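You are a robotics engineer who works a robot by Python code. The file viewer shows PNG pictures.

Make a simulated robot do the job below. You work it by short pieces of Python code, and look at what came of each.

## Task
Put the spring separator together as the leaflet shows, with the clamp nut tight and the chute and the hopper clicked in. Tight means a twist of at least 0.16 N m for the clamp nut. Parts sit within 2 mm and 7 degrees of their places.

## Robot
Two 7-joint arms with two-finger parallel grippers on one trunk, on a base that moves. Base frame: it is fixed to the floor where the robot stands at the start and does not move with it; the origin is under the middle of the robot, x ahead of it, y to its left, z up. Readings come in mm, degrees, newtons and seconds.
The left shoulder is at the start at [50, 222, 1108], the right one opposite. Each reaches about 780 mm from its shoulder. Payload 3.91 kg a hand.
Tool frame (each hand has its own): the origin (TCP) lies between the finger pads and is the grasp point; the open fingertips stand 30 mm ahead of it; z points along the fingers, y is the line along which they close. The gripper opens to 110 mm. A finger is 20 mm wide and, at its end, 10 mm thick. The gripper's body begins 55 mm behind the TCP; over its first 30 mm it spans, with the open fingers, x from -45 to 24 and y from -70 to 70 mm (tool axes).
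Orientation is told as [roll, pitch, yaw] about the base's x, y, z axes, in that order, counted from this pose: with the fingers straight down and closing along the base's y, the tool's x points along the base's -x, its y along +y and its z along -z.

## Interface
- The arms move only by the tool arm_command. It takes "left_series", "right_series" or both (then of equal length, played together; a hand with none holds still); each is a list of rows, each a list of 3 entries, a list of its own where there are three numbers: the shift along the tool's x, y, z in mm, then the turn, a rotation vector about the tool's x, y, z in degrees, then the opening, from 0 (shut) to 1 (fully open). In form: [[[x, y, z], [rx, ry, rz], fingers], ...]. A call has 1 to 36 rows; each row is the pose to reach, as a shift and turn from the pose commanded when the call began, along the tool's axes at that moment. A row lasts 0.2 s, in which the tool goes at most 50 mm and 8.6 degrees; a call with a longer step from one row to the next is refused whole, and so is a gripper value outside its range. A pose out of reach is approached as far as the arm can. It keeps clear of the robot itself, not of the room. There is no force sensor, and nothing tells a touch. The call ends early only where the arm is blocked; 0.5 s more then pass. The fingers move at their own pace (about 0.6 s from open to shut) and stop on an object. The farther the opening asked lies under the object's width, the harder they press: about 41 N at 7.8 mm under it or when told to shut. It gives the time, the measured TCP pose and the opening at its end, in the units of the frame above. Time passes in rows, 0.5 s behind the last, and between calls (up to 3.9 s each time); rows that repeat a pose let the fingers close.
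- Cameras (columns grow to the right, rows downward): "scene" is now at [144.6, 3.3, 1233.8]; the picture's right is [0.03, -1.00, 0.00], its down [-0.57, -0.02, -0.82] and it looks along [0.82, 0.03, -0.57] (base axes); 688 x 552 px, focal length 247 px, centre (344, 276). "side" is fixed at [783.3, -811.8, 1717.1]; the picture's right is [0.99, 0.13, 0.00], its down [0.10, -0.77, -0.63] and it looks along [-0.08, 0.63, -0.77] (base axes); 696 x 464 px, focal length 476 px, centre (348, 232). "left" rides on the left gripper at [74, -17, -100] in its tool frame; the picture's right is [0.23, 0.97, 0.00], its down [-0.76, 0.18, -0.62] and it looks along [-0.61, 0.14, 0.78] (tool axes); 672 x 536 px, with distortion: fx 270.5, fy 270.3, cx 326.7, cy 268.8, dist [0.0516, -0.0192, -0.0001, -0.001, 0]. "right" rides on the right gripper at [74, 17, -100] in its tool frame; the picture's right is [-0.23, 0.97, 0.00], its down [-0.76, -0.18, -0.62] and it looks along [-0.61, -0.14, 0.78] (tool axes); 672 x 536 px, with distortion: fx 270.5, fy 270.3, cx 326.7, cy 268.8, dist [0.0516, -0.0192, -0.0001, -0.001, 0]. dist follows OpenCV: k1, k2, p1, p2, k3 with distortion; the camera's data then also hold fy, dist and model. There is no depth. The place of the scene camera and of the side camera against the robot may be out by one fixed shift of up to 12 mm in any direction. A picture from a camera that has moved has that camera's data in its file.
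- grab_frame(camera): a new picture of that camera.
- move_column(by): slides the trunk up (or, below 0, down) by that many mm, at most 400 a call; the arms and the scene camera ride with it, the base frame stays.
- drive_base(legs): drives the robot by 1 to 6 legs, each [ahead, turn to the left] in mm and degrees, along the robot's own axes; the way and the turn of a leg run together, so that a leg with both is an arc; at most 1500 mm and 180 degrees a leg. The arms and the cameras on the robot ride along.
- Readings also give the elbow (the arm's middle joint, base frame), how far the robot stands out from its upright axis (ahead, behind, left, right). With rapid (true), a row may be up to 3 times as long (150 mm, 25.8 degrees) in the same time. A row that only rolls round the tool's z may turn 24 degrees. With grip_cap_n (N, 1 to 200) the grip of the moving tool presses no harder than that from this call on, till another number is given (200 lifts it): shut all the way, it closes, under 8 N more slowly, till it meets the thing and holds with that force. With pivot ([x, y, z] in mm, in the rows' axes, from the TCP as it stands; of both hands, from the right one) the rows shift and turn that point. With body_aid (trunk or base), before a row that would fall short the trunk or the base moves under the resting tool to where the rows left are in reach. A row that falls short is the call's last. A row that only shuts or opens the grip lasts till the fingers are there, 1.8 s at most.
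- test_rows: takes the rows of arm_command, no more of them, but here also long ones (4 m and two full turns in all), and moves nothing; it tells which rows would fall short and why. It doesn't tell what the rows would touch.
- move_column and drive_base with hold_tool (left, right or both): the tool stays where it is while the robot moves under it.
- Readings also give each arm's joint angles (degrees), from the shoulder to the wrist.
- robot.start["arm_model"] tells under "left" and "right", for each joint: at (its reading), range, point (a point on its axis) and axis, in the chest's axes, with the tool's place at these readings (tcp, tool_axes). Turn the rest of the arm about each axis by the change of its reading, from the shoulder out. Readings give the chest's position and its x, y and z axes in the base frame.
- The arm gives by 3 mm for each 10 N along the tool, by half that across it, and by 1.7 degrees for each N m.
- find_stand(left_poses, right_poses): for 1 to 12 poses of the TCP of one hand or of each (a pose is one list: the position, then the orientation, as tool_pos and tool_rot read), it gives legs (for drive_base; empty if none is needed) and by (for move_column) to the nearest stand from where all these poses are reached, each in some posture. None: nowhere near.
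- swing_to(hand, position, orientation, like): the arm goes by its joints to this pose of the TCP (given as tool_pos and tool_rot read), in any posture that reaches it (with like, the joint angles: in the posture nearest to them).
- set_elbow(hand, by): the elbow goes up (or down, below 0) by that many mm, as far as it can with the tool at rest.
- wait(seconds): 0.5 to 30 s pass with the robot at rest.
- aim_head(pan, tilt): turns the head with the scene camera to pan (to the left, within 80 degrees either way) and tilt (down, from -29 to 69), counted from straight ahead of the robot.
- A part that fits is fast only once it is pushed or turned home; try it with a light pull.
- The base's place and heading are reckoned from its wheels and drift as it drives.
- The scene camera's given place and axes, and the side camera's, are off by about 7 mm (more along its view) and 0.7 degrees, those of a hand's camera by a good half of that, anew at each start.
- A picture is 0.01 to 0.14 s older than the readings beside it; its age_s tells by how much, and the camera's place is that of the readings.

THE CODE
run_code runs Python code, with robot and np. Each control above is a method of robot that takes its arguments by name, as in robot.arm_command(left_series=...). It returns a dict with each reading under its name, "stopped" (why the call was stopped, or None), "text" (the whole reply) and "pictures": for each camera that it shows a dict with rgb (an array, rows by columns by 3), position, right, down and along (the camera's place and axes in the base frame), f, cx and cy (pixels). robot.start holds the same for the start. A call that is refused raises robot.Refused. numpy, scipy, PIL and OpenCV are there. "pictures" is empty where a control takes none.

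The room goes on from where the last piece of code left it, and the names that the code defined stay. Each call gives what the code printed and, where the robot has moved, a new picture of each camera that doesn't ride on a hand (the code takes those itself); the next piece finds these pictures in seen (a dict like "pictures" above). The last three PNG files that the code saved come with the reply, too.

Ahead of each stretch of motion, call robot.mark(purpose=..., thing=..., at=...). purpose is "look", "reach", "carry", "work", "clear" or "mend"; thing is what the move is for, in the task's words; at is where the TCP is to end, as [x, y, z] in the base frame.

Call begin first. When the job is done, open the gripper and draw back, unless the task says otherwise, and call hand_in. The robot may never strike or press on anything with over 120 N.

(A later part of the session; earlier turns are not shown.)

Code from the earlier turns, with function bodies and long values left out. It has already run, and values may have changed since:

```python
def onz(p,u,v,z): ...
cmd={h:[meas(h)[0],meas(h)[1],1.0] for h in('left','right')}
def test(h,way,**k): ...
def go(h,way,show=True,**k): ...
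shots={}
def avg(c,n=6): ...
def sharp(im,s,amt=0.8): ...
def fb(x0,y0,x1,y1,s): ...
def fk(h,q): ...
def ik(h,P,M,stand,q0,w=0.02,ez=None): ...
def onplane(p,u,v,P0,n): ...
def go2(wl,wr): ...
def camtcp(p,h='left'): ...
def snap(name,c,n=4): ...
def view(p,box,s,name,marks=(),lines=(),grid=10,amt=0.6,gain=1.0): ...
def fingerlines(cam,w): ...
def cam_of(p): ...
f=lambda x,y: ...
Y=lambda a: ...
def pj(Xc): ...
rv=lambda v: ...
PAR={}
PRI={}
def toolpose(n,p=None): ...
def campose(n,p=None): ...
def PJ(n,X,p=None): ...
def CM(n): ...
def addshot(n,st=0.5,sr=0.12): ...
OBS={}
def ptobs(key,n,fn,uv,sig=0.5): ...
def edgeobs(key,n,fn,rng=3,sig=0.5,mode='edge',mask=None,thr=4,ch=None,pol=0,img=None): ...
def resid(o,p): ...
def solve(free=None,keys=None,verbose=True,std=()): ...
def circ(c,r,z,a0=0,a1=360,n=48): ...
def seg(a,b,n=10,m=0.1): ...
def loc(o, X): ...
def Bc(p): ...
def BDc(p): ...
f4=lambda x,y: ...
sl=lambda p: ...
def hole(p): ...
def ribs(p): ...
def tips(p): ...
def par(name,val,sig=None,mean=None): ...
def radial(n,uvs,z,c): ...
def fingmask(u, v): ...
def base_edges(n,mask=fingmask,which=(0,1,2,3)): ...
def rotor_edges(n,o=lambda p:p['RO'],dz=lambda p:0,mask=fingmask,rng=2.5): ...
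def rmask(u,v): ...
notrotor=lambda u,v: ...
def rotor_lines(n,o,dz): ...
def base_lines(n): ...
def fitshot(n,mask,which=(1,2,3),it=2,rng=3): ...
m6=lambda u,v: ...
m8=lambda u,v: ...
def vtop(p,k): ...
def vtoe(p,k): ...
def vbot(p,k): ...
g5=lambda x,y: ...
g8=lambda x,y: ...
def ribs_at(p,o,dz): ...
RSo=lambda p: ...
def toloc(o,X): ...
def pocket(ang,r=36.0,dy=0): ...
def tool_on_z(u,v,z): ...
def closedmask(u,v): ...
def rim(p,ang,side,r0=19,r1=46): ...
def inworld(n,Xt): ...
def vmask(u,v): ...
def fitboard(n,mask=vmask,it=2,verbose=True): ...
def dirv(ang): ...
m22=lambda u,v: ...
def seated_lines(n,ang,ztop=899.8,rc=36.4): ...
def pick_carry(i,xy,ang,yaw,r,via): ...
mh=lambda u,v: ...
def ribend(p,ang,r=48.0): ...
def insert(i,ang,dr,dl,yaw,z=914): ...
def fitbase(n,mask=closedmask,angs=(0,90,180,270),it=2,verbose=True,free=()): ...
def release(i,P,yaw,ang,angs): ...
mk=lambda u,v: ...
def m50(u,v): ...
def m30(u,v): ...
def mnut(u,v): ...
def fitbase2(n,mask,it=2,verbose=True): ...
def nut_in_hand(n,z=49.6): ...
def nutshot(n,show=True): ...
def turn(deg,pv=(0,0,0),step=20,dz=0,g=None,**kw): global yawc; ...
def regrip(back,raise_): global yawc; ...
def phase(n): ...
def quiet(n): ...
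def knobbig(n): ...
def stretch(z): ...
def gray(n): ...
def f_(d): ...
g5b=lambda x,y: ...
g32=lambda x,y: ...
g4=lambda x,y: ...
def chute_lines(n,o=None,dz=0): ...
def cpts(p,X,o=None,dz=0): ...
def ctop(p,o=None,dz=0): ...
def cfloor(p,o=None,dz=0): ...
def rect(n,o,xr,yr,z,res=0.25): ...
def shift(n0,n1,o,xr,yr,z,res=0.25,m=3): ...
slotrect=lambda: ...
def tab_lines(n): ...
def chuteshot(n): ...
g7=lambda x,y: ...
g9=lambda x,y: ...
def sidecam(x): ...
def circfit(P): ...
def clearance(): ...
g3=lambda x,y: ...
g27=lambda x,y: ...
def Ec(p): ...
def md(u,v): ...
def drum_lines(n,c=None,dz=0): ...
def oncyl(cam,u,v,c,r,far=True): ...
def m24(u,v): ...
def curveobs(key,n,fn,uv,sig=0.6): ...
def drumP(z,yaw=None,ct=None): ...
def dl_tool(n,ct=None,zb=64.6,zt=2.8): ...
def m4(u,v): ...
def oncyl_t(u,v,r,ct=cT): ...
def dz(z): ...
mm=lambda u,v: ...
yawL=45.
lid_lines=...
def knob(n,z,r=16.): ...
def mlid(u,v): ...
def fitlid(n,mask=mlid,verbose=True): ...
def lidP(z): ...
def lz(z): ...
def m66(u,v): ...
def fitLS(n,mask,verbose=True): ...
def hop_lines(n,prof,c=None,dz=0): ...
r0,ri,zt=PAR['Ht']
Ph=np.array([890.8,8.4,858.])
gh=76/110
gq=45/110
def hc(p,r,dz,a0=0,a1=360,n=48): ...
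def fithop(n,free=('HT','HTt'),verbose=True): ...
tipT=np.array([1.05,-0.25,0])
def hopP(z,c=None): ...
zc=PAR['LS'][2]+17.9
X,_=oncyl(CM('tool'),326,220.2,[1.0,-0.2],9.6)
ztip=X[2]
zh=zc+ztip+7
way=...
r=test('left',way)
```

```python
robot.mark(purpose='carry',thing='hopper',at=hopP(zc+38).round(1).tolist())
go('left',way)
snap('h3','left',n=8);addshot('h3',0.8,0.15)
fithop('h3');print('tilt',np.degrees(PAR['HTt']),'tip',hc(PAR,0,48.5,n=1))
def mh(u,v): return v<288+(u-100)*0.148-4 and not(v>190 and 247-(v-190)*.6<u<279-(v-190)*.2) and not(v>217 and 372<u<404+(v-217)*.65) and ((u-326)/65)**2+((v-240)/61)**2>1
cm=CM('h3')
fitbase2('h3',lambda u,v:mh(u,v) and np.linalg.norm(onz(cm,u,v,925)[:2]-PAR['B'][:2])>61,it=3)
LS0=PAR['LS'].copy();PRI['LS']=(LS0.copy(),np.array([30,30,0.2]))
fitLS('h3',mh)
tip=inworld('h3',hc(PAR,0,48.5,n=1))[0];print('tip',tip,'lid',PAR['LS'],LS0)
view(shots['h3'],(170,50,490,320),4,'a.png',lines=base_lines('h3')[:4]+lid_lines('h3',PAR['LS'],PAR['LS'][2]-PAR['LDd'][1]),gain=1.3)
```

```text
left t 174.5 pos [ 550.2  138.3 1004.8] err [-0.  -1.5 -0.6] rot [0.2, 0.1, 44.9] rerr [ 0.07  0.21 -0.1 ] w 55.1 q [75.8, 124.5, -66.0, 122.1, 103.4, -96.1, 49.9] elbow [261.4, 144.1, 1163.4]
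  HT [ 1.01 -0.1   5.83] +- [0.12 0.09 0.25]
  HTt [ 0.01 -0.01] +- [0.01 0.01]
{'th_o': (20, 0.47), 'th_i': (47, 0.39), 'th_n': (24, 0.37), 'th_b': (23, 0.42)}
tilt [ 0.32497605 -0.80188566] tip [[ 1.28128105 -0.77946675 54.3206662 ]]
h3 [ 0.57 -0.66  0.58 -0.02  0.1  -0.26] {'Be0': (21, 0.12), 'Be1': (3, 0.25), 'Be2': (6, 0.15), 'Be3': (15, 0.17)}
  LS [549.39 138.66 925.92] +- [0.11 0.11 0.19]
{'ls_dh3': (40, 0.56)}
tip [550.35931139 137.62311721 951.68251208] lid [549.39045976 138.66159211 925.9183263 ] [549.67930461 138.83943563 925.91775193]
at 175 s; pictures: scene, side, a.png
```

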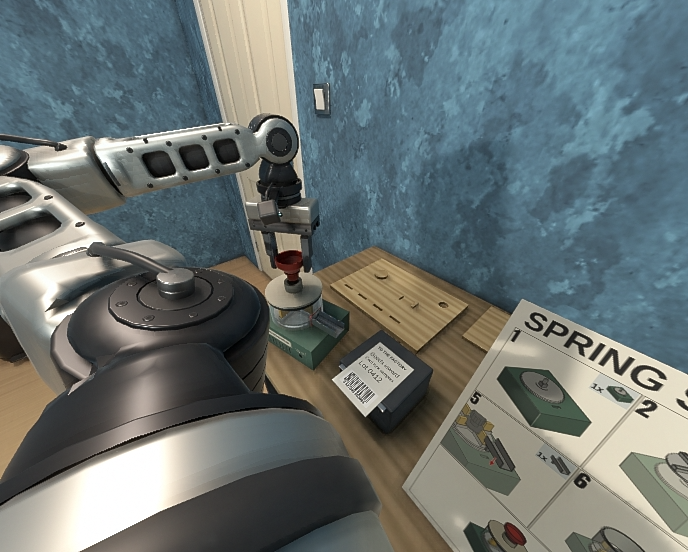

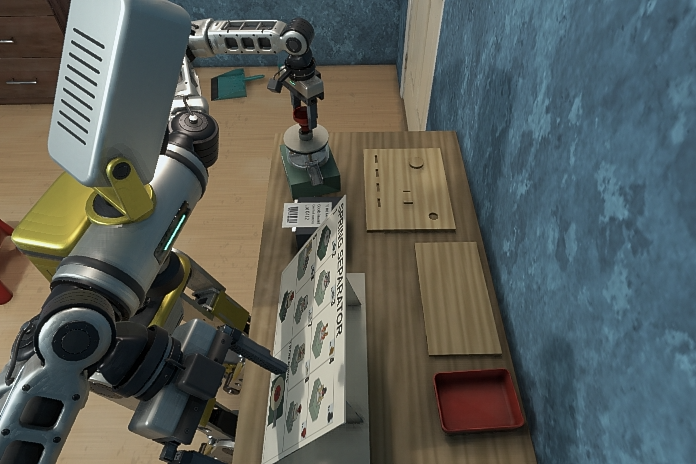

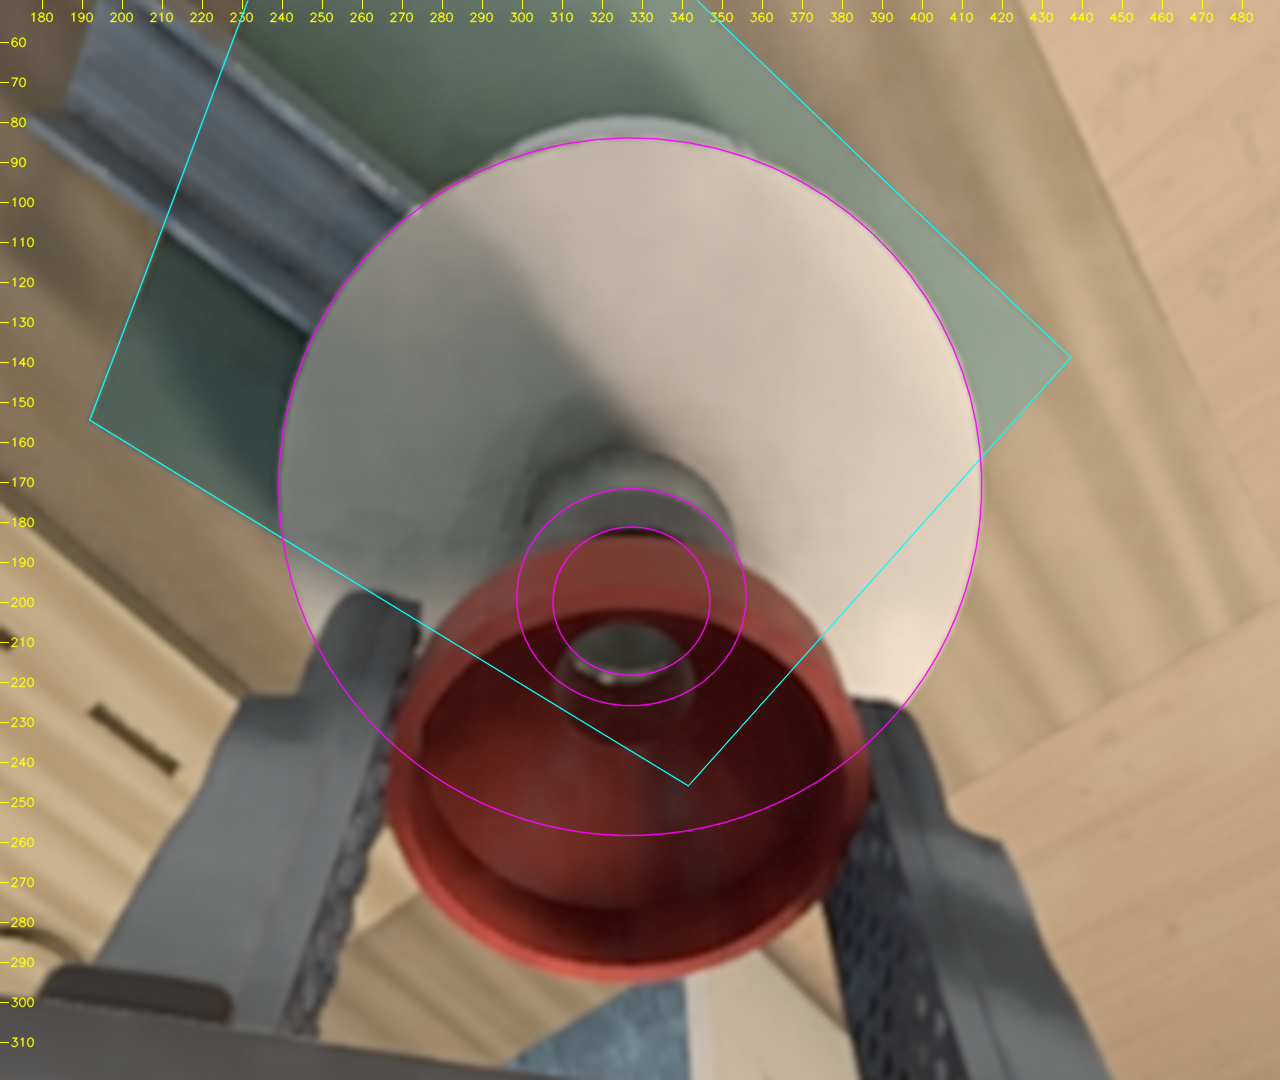

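```python
Pk=cmd['left'][0]+[-1.1,0.9,0]
def hz(z): return np.r_[Pk[:2],z]
go('left',[(hz(1000.5),Y(yawL),gq,5),(hz(986),Y(yawL),gq,3.7)])
def look_h(n,z0=0.6):
    snap(n,'left',n=6);par('d_'+n,[0.5,-0.7,z0,0,0,0],[1,1,3,.2,.2,.2])
    fithop(n,verbose=False);cm=CM(n)
    fitbase2(n,lambda u,v:mh(u,v) and np.linalg.norm(onz(cm,u,v,925)[:2]-PAR['B'][:2])>61,it=3)
    PRI['LS']=(LS0.copy(),np.array([30,30,30]));fitLS(n,mh,verbose=False)
    P,M=toolpose(n);rim=inworld(n,PAR['HT'])[0]
    print('HT',PAR['HT'].round(2),'tilt',np.degrees(PAR['HTt']).round(2),'rim',rim.round(2),'lid',PAR['LS'].round(2),'rim above lid',round(rim[2]-PAR['LS'][2],2),'lid in tool',(M.T@(PAR['LS']-P)).round(2))
look_h('h4')
view(shots['h4'],(170,50,490,320),4,'a.png',lines=base_lines('h4')[:4]+lid_lines('h4',PAR['LS'],PAR['LS'][2]-PAR['LDd'][1]),gain=1.3)
```

```text
left t 176.2 pos [548.6 140.7 988.4] err [-0.5  0.   2.4] rot [0.1, 0.0, 45.0] rerr [ 0.07  0.07 -0.  ] w 55.1 q [75.4, 125.2, -69.7, 123.0, 101.5, -92.5, 49.6] elbow [262.0, 145.5, 1160.2]
h4 [ 1.22 -0.99  2.2   0.05  0.13 -0.24] {'Be0': (20, 0.13), 'Be1': (3, 0.14), 'Be2': (5, 0.11), 'Be3': (15, 0.21)}
HT [ 0.99 -0.12  5.89] tilt [ 0.36 -0.69] rim [549.73 138.89 982.32] lid [549.92 138.47 925.92] rim above lid 56.4 lid in tool [ 1.1  -0.68 62.28]
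at 176 s; pictures: scene, side, a.png
```

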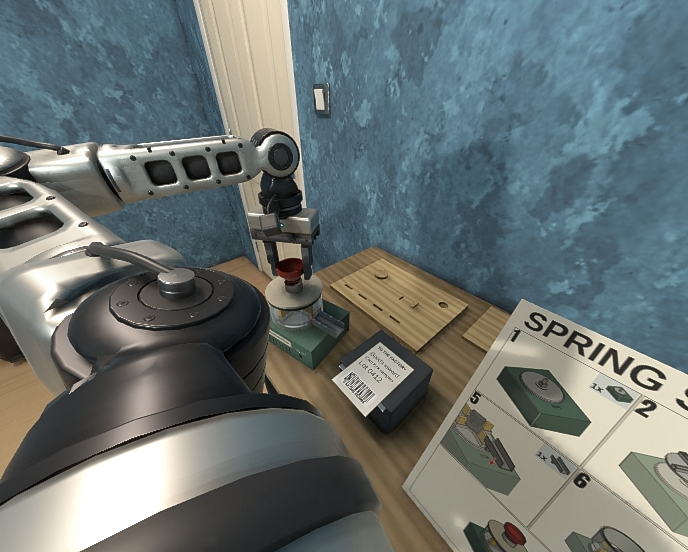

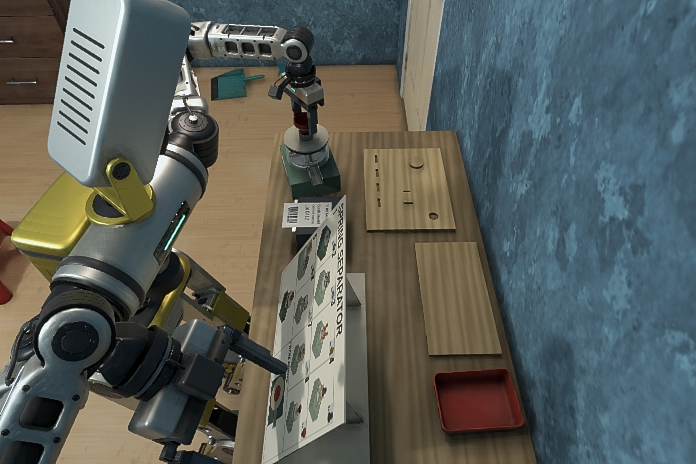

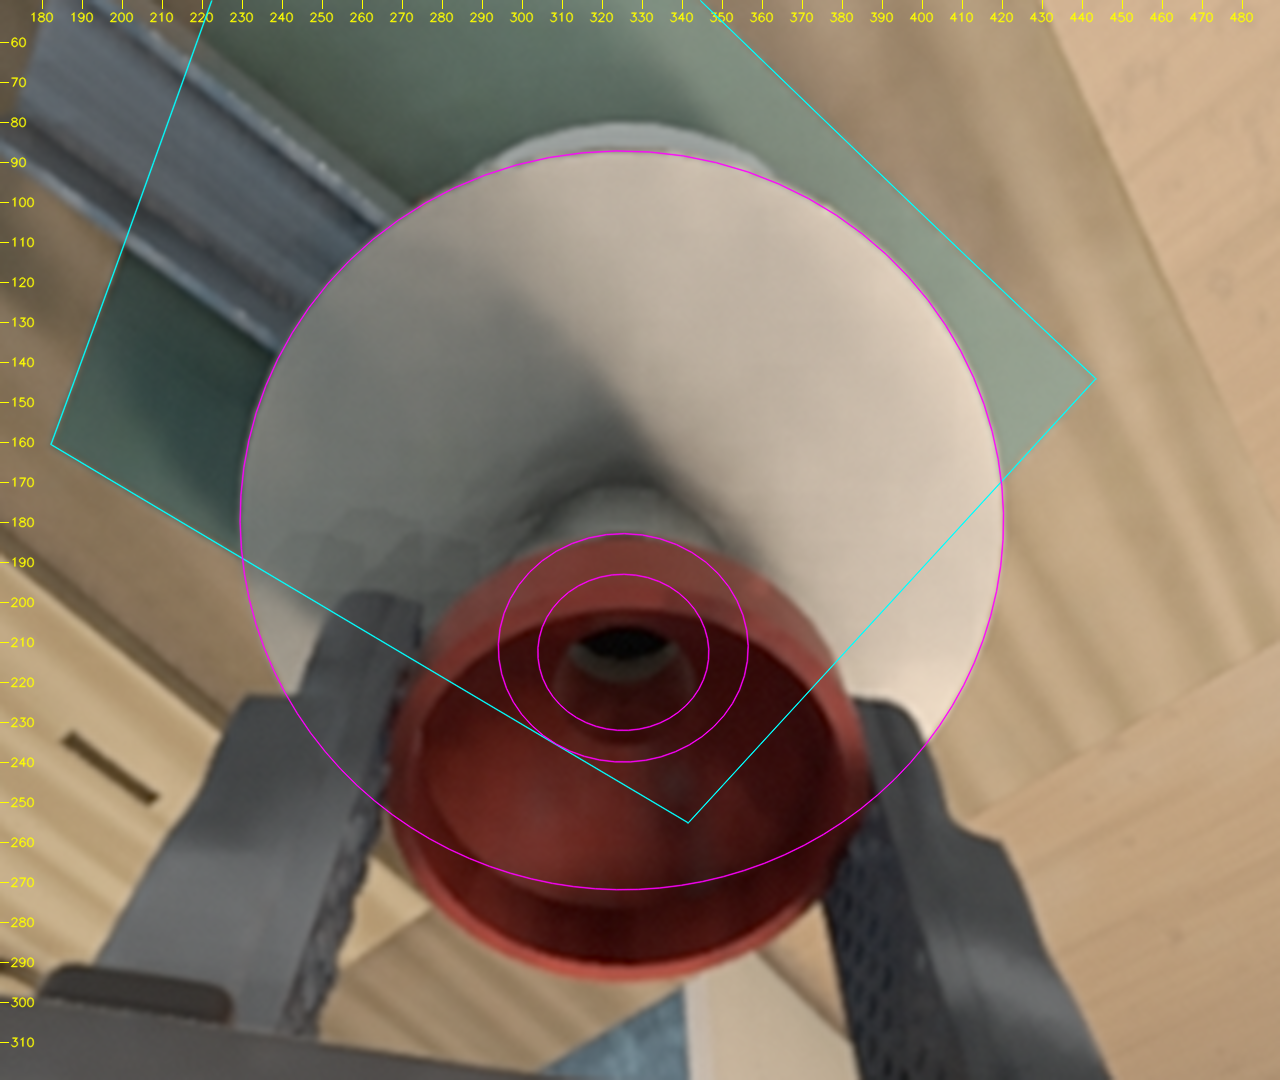

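```python
Pk=Pk+[-1.0,0.1,0]
robot.mark(purpose='work',thing='hopper',at=hz(981.7).round(1).tolist())
go('left',[(hz(983),Y(yawL),gq,3),(hz(972.5),Y(yawL),gq,2.7)])
look_h('h5',9)
view(shots['h5'],(170,50,490,320),4,'a.png',lines=base_lines('h5')[:4]+lid_lines('h5',PAR['LS'],PAR['LS'][2]-PAR['LDd'][1]),gain=1.3)
```

```text
left t 177.5 pos [550.1 140.  981.6] err [ 2.  -0.8  9.1] rot [0.0, -0.3, 45.0] rerr [ 0.21 -0.21 -0.  ] w 55.1 q [75.2, 125.4, -71.0, 123.3, 100.7, -90.9, 49.4] elbow [264.0, 143.1, 1160.1]
h5 [ 2.28 -0.82  9.77  0.07 -0.01 -0.25] {'Be0': (20, 0.16), 'Be1': (3, 0.15), 'Be2': (5, 0.11), 'Be3': (14, 0.16)}
HT [ 0.99 -0.09  5.88] tilt [ 0.35 -0.58] rim [549.78 139.19 976.39] lid [550.1  138.72 926.04] rim above lid 50.35 lid in tool [ 1.14 -0.69 56.23]
at 178 s; pictures: scene, side, a.png
```

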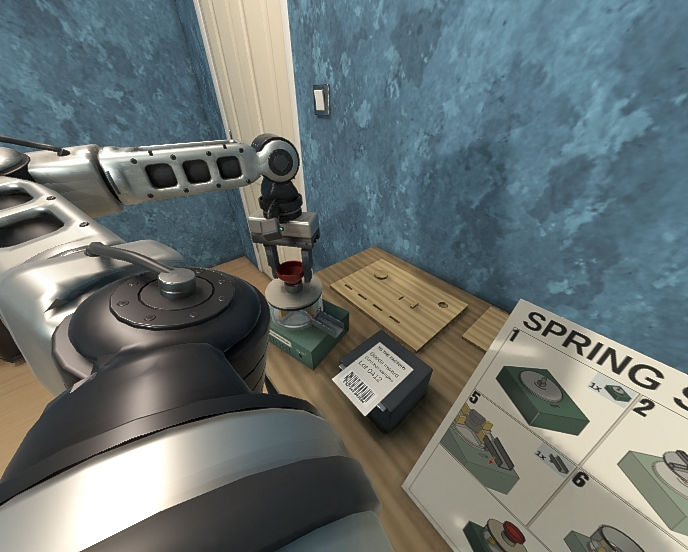

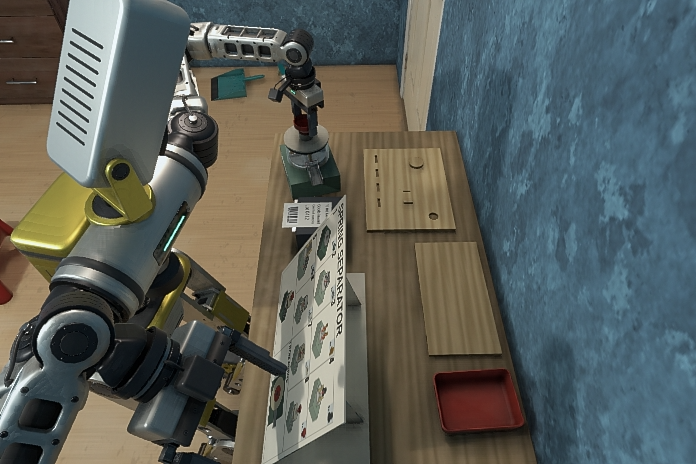

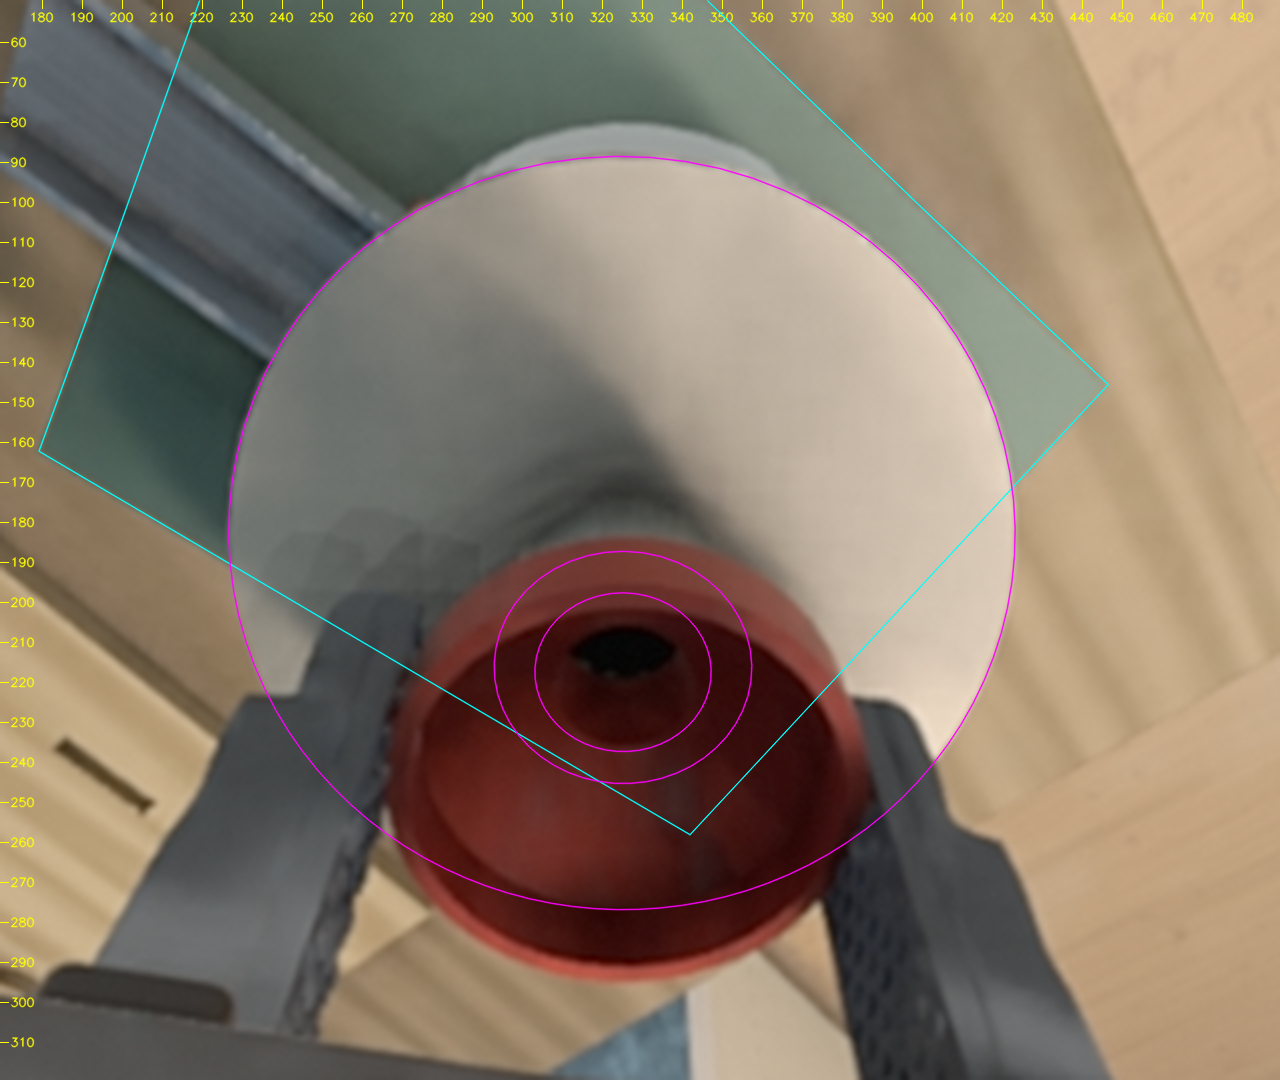

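```python
robot.mark(purpose='work',thing='hopper',at=hz(984.3).round(1).tolist())
go('left',[(hz(980.5),Y(yawL),gq,4),(hz(984.3),Y(yawL),gq,2)])
look_h('h6',0)
view(shots['h6'],(170,50,490,320),4,'a.png',lines=base_lines('h6')[:4]+lid_lines('h6',PAR['LS'],PAR['LS'][2]-PAR['LDd'][1])[:1]+[(PJ('h6',circ(PAR['B'],56.5,858.2,n=90)),(255,255,0))],gain=1.3)
```

```text
left t 178.6 pos [548.5 141.5 984.1] err [ 0.4  0.7 -0.2] rot [0.1, 0.2, 45.0] rerr [-0.07  0.21 -0.  ] w 55.1 q [75.0, 125.5, -70.2, 123.2, 101.4, -91.7, 49.3] elbow [264.0, 143.1, 1160.1]
h6 [ 0.87 -0.57 -0.58  0.1   0.17 -0.24] {'Be0': (20, 0.15), 'Be1': (3, 0.14), 'Be2': (5, 0.1), 'Be3': (15, 0.13)}
HT [ 0.99 -0.1   5.87] tilt [ 0.32 -0.66] rim [548.36 139.43 977.85] lid [548.57 139.06 927.54] rim above lid 50.31 lid in tool [ 1.06 -0.68 56.18]
at 179 s; pictures: scene, side, a.png
```

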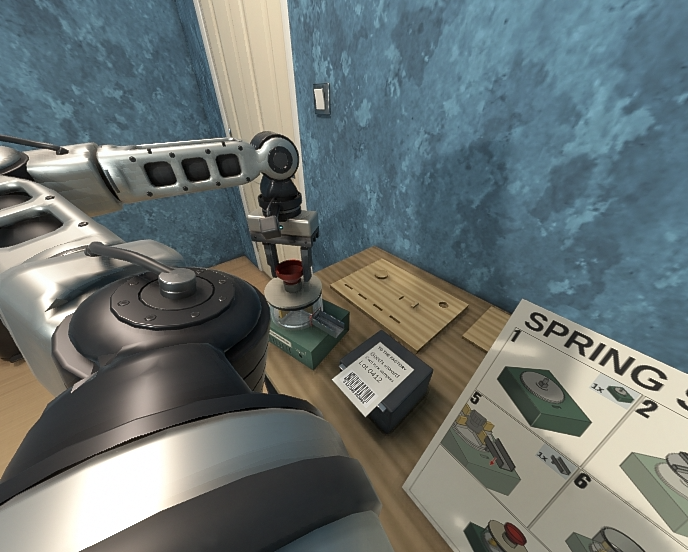

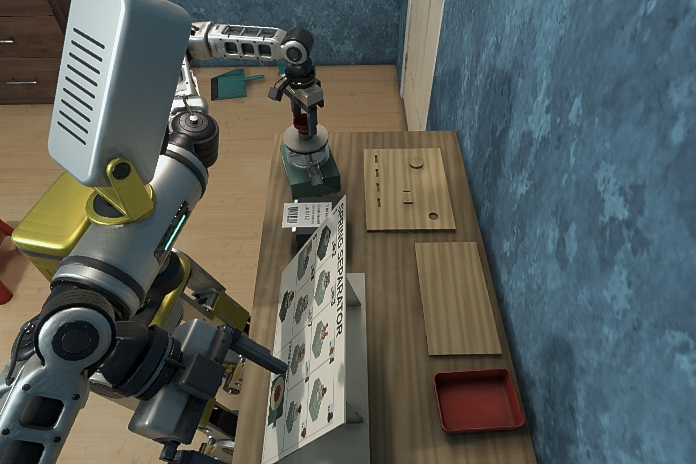

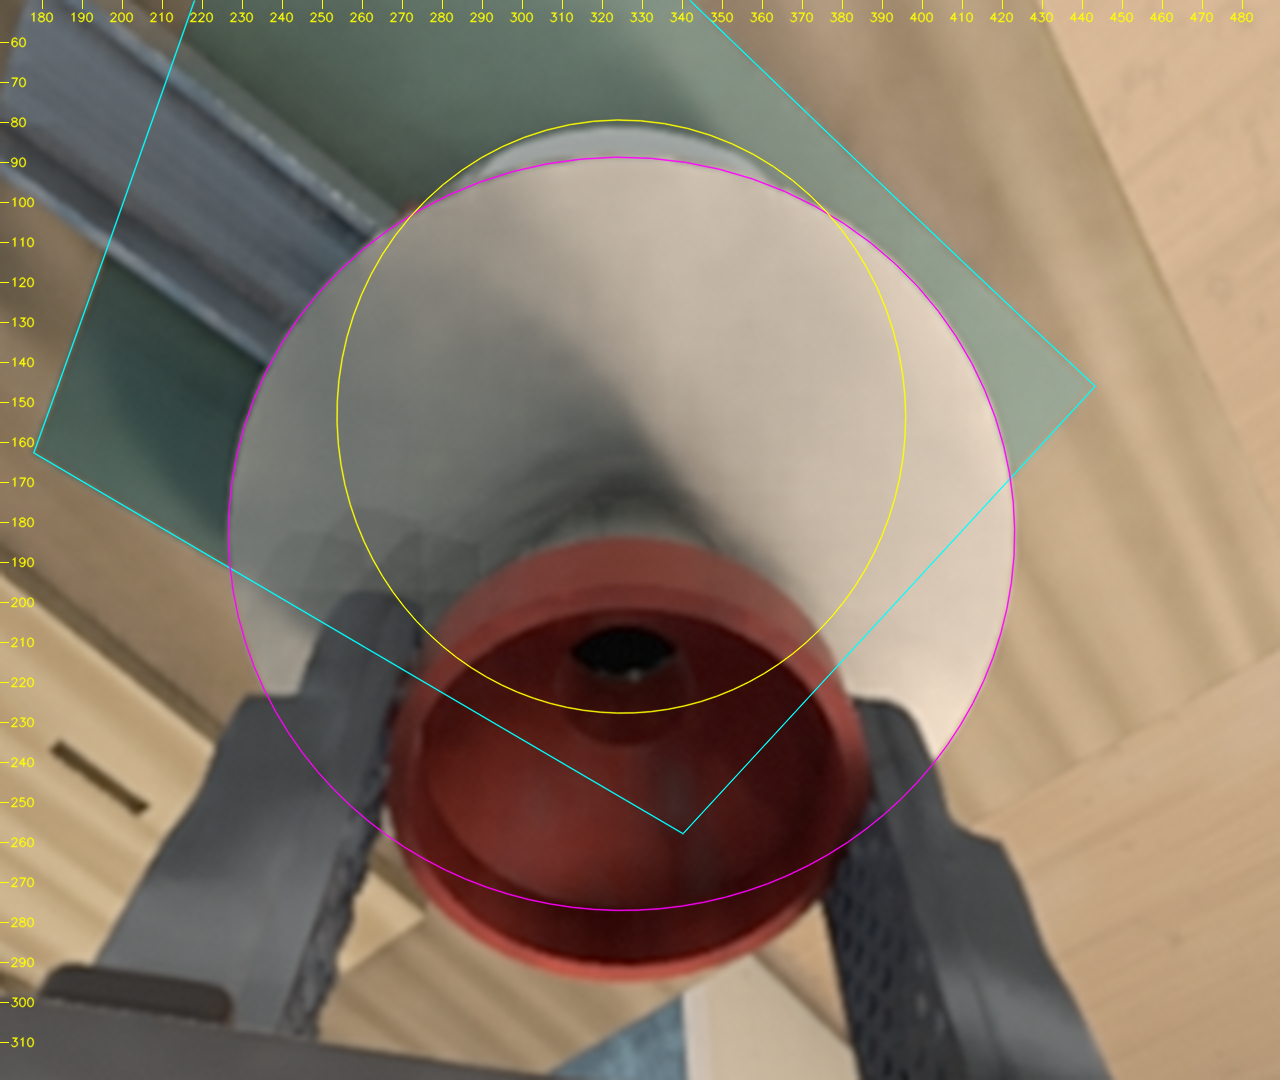

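```python
Pk=Pk+[-0.3,-0.2,0]
Pend=np.array([478.,100.,1045.])
way=[(hz(981.4),Y(yawL),gq,3),(hz(981.4),Y(yawL),80/110),(hz(1022),Y(yawL),90/110,21),(Pend,Y(yawL),1.0,30)]
r=test('left',way)
robot.mark(purpose='clear',thing='hopper',at=Pend.tolist())
if 'every row is in reach' in r['text']:
    go('left',way)
    snap('f1','left',n=8);addshot('f1',0.8,0.15)
    view(shots['f1'],(0,0,672,536),2,'a.png',gain=1.2)
```

```text
7 rows: every row is in reach
left t 180.7 pos [ 478.7   99.2 1044.6] err [ 0.7 -0.8 -0.4] rot [0.1, -0.2, 44.9] rerr [ 0.21 -0.07 -0.1 ] w 109.7 q [79.9, 138.8, -57.0, 133.5, 114.0, -103.1, 49.7] elbow [198.8, 106.2, 1161.5]
at 181 s; pictures: scene, side, a.png
```

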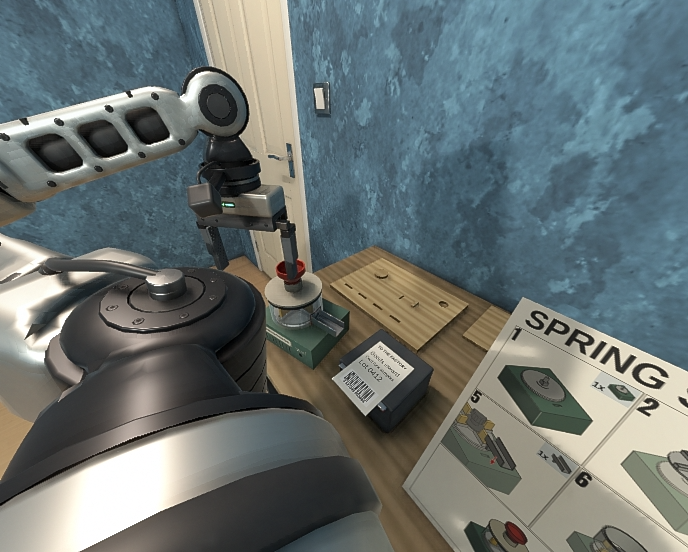

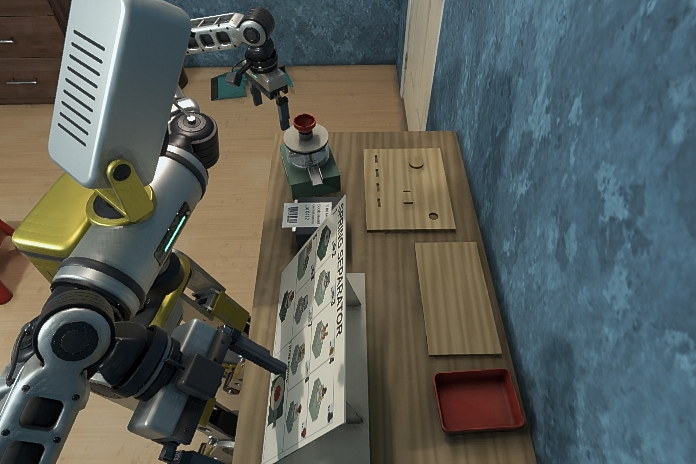

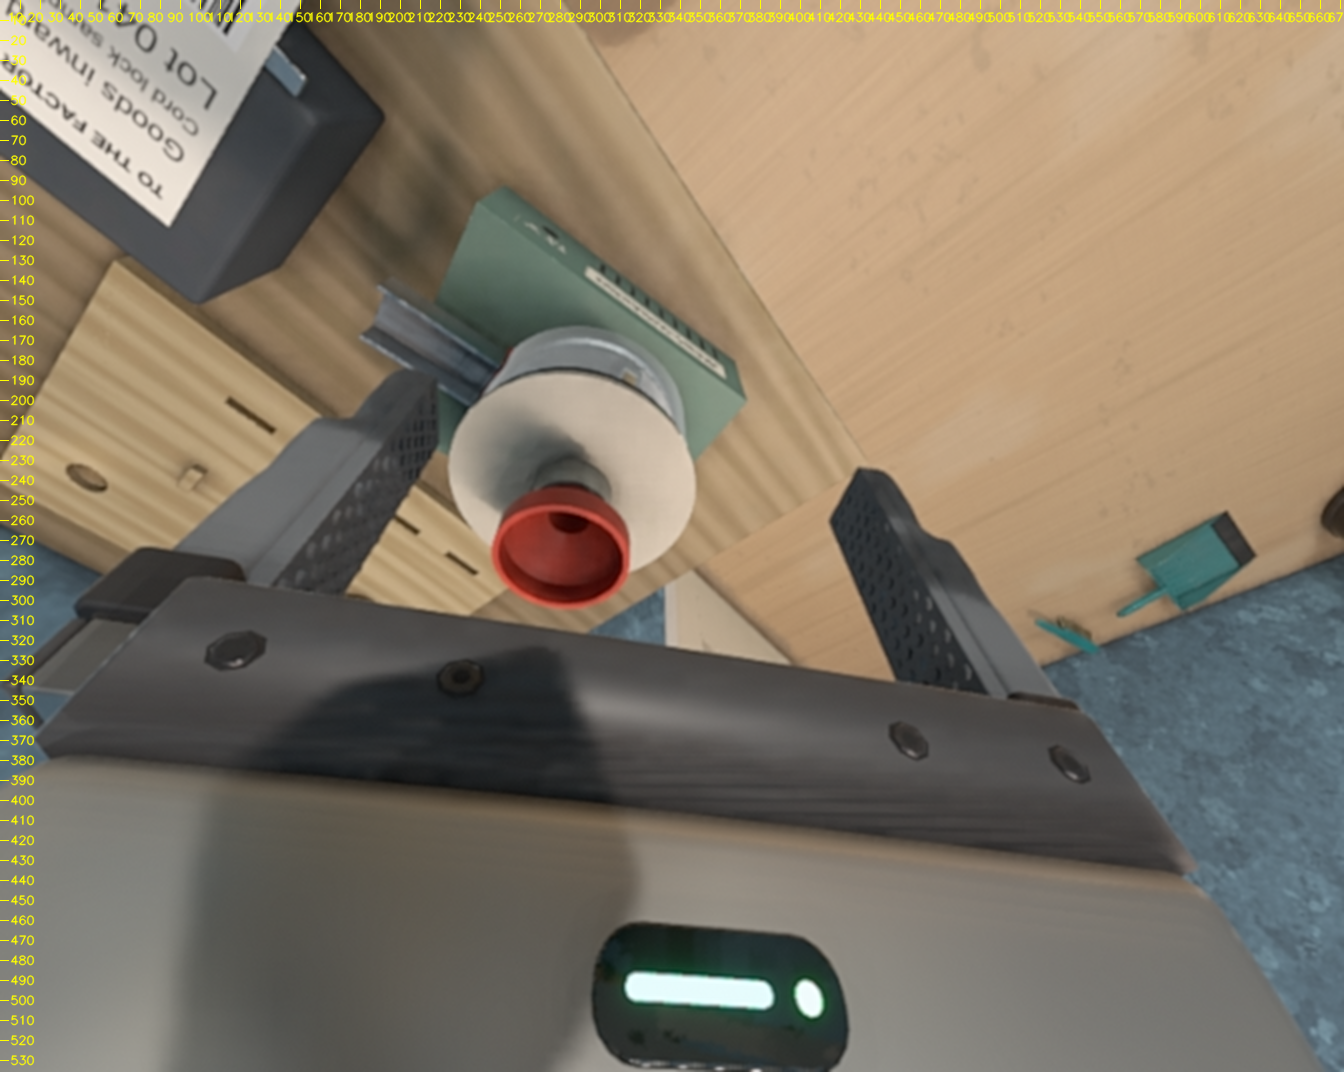

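```python
n='f1';cm=CM(n)
mf=lambda u,v: fingmask(u,v) and ((u-280.5)/38)**2+((v-273)/35)**2>1
fitbase2(n,lambda u,v:mf(u,v) and np.linalg.norm(onz(cm,u,v,925)[:2]-PAR['B'][:2])>61 and not(u<250 and 150<v<205),it=3)
ptobs('fc',n,lambda p:Bc(p)[:2],PJ(n,Bc(PAR)[:2]));print(OBS.pop('fc')['uv'])
fitLS(n,mf)
par('HS',[548.5,139,976.3])
for it in range(3):
    a0=np.degrees(np.arctan2(*(PAR['HS'][:2]-cm['position'][:2])[::-1]))
    edgeobs('hs_o',n,lambda p:circ(p['HS'],r0,p['HS'][2],a0-80,a0+80,24),rng=2,sig=0.35,thr=3)
    edgeobs('hs_i',n,lambda p:circ(p['HS'],ri,p['HS'][2],n=48),rng=1.5,sig=0.35,thr=3)
    solve(free=['HS'],keys=['hs_o','hs_i'],verbose=(it==2))
print('axis',PAR['B'][:2])
h=PAR['HS'];l=PAR['LS']
L=base_lines(n)[:4]+[PJ(n,circ(l,58.35,l[2],n=90)),(PJ(n,circ(PAR['B'],56.3,858.2,n=90)),(255,255,0)),(PJ(n,circ(h,r0,h[2])),(0,255,0)),(PJ(n,circ(l,18,l[2]+17.9,a0+90,a0+270)),(0,255,255)),(PJ(n,circ(h,16,h[2]-32,a0+90,a0+270)),(0,255,0))]
view(shots[n],(170,85,390,315),5,'a.png',lines=L,gain=1.3)
view(shots[n],(250,220,320,275),16,'b.png',gain=1.6)
sd=avg('side',8);view(sd,(270,100,350,205),11,'c.png',gain=1.3)
```

```text
f1 [ 0.39 -0.93  1.34 -0.08 -0.08 -0.06] {'Be1': (8, 0.11), 'Be3': (9, 0.17)}
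[[237.85581383 100.45662875]
 [373.03717965 200.62394691]]
  LS [548.08 139.23 926.3 ] +- [0.3  0.27 0.64]
{'ls_df1': (54, 0.24)}
  HS [549.04 138.93 973.81] +- [0.57 0.5  0.79]
{'hs_o': (23, 0.66), 'hs_i': (30, 0.88)}
axis [548.41128602 138.78254407]
at 181 s; pictures: a.png, b.png, c.png
```

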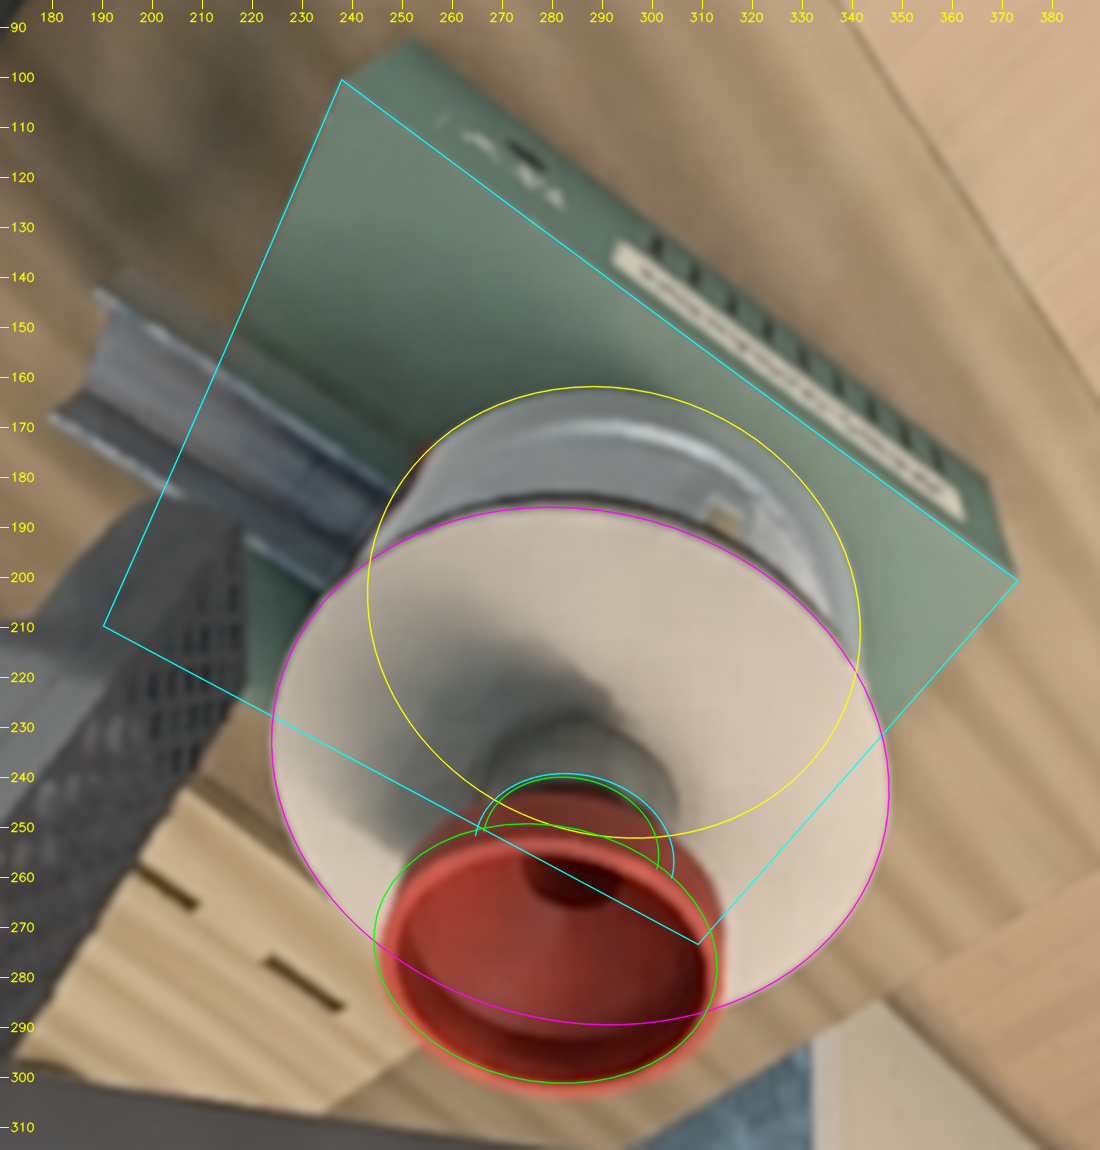

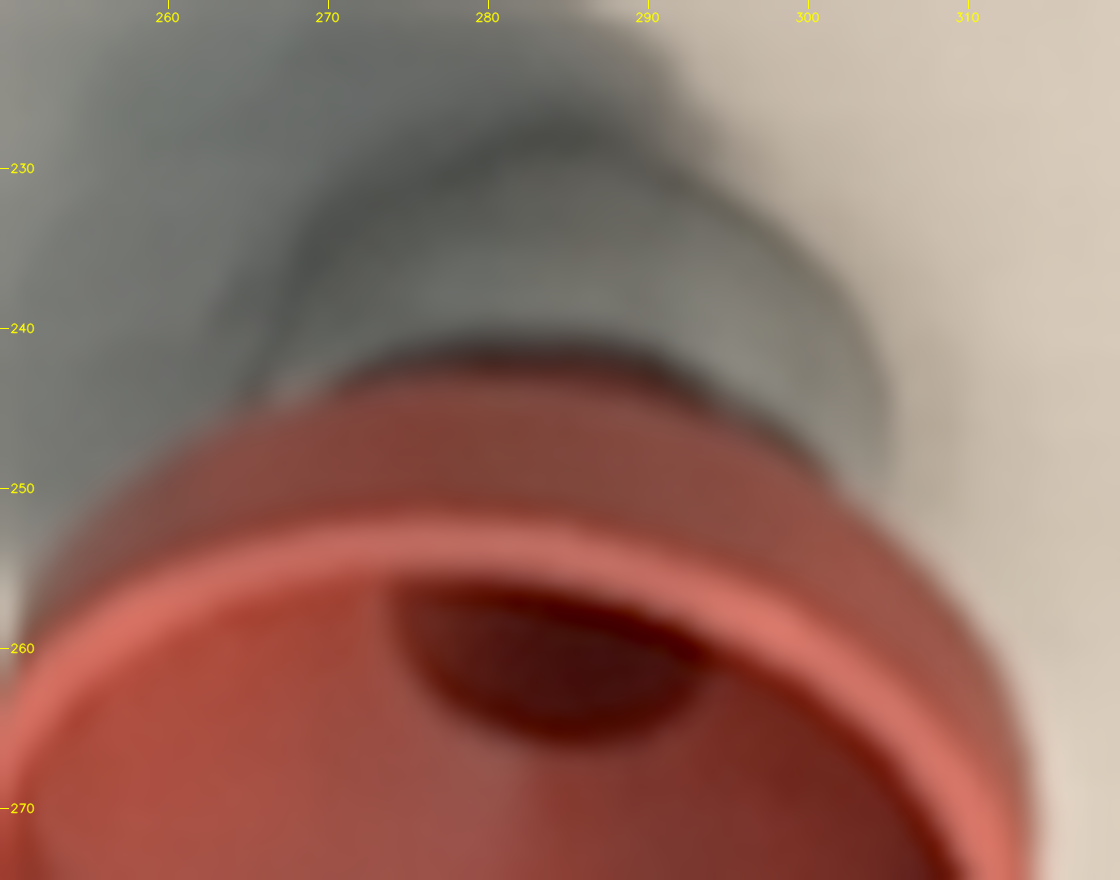

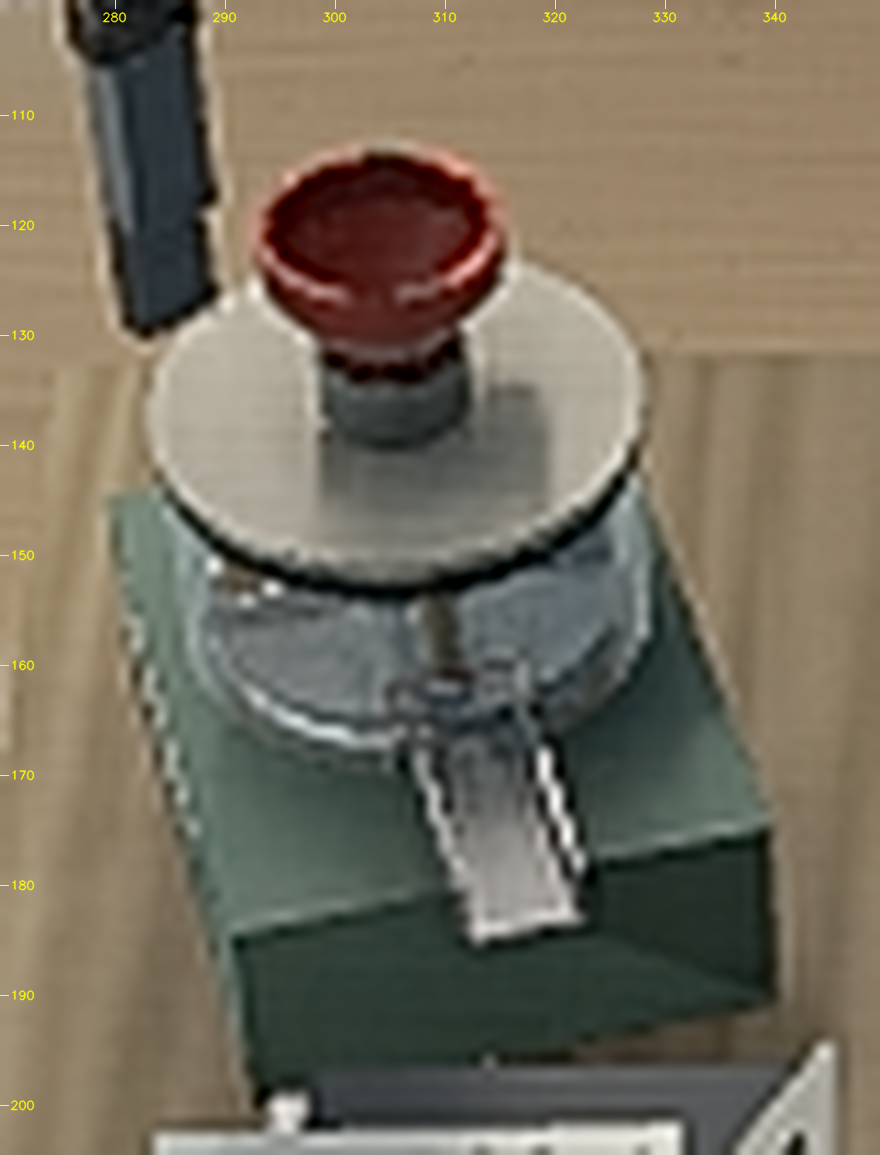

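```python
par('HS',[548.5,139,976.3])
pts=[(246,276),(250,263),(262,254),(277,251.5),(295,256),(309,267),(314.5,281),(309,295.5),(296,302.5),(281,304),(264,299.5),(251,289)]
for it in range(3):
    curveobs('hs_m','f1',lambda p:circ(p['HS'],r0,p['HS'][2],n=720),pts,0.6)
    solve(free=['HS'],keys=['hs_m'],verbose=(it==2))
print('flange foot if flush',PJ('f1',circ(PAR['LS'],16,PAR['LS'][2]+17.9,a0+180,a0+180,1)))
Pend2=np.array([468.,100.,1105.])
way=[(Pend2,Y(yawL),1.0,32)]
r=test('left',way)
if 'every row is in reach' in r['text']:
    robot.mark(purpose='clear',thing='hopper',at=Pend2.tolist())
    go('left',way)
snap('f2','left');view(shots['f2'],(130,40,450,300),4,'a.png',gain=1.2)
```

```text
HS [547.96 140.31 976.67] +- [0.75 0.67 1.1 ]
{'hs_m': (12, 0.41)}
flange foot if flush [[287.61203363 241.71680182]]
2 rows: every row is in reach
left t 181.6 pos [ 467.7   98.9 1105.9] err [-0.3 -1.1  0.9] rot [0.1, -0.1, 44.9] rerr [ 0.14 -0.   -0.1 ] w 109.7 q [76.9, 137.7, -43.3, 127.0, 122.5, -112.4, 49.9] elbow [203.8, 103.4, 1178.5]
at 182 s; pictures: scene, side, a.png
```

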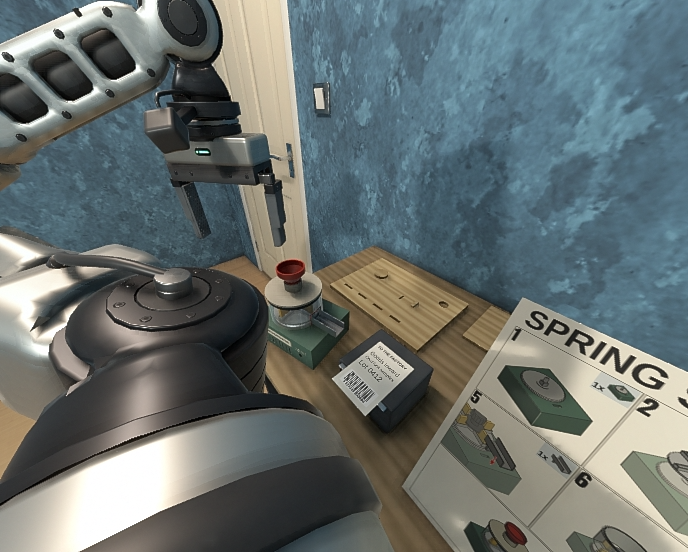

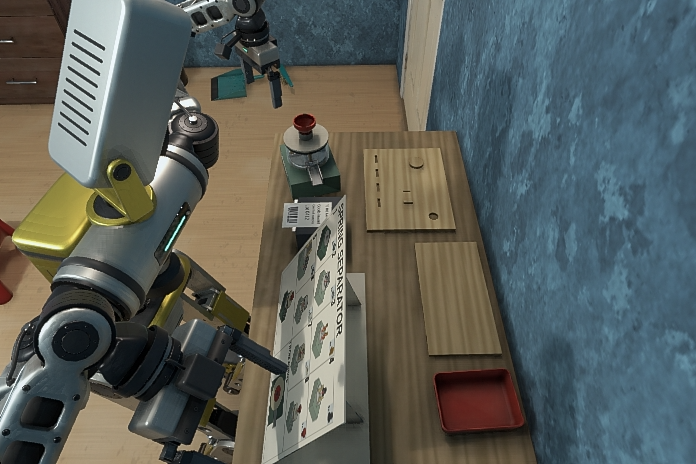

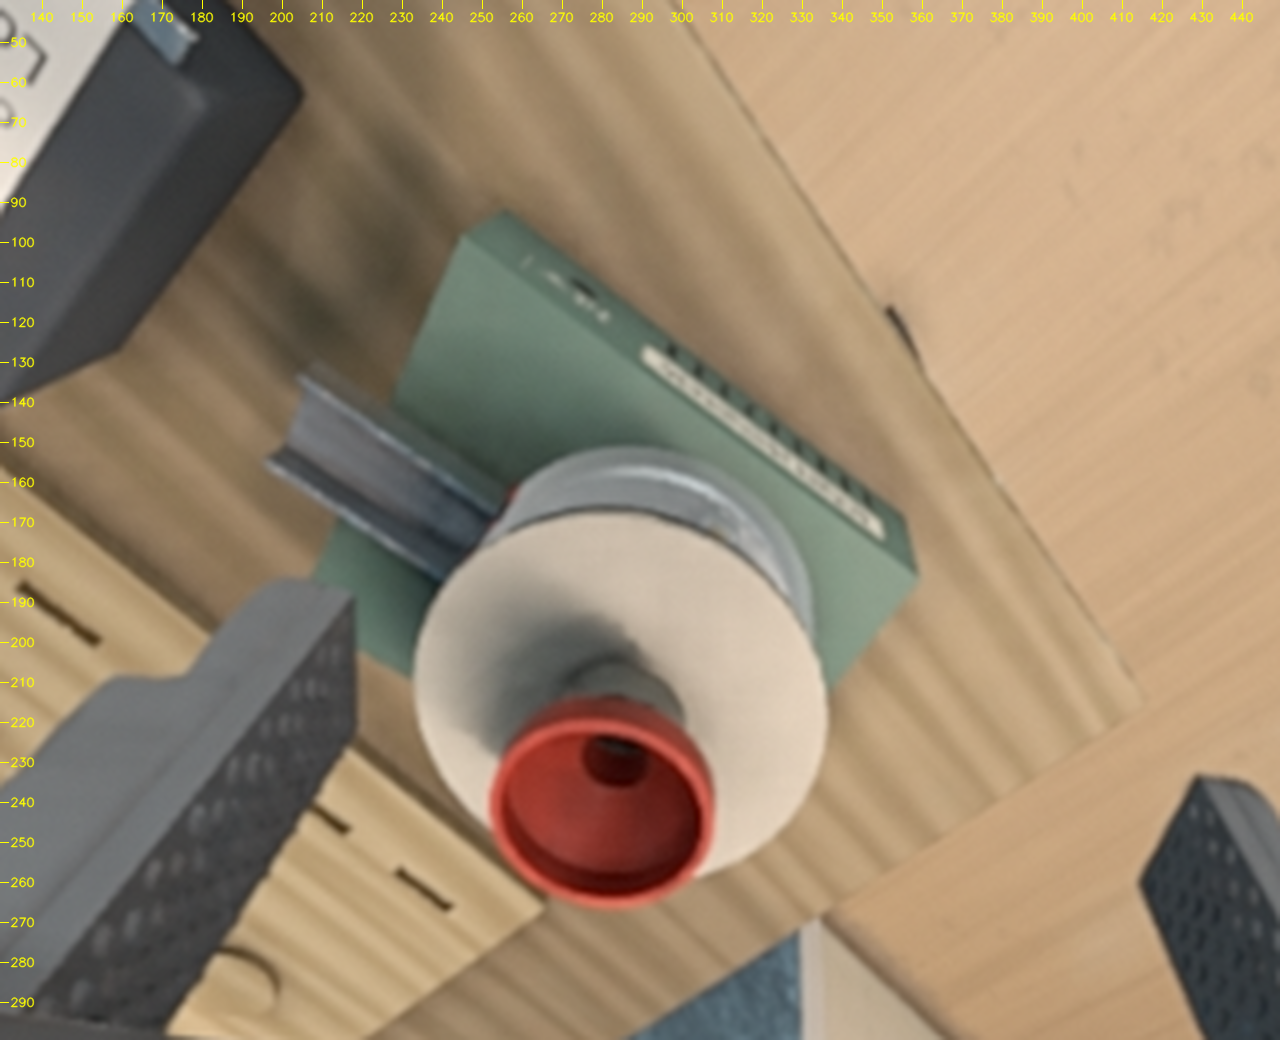

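Request:
hand_in()

```text
Handed in.
```

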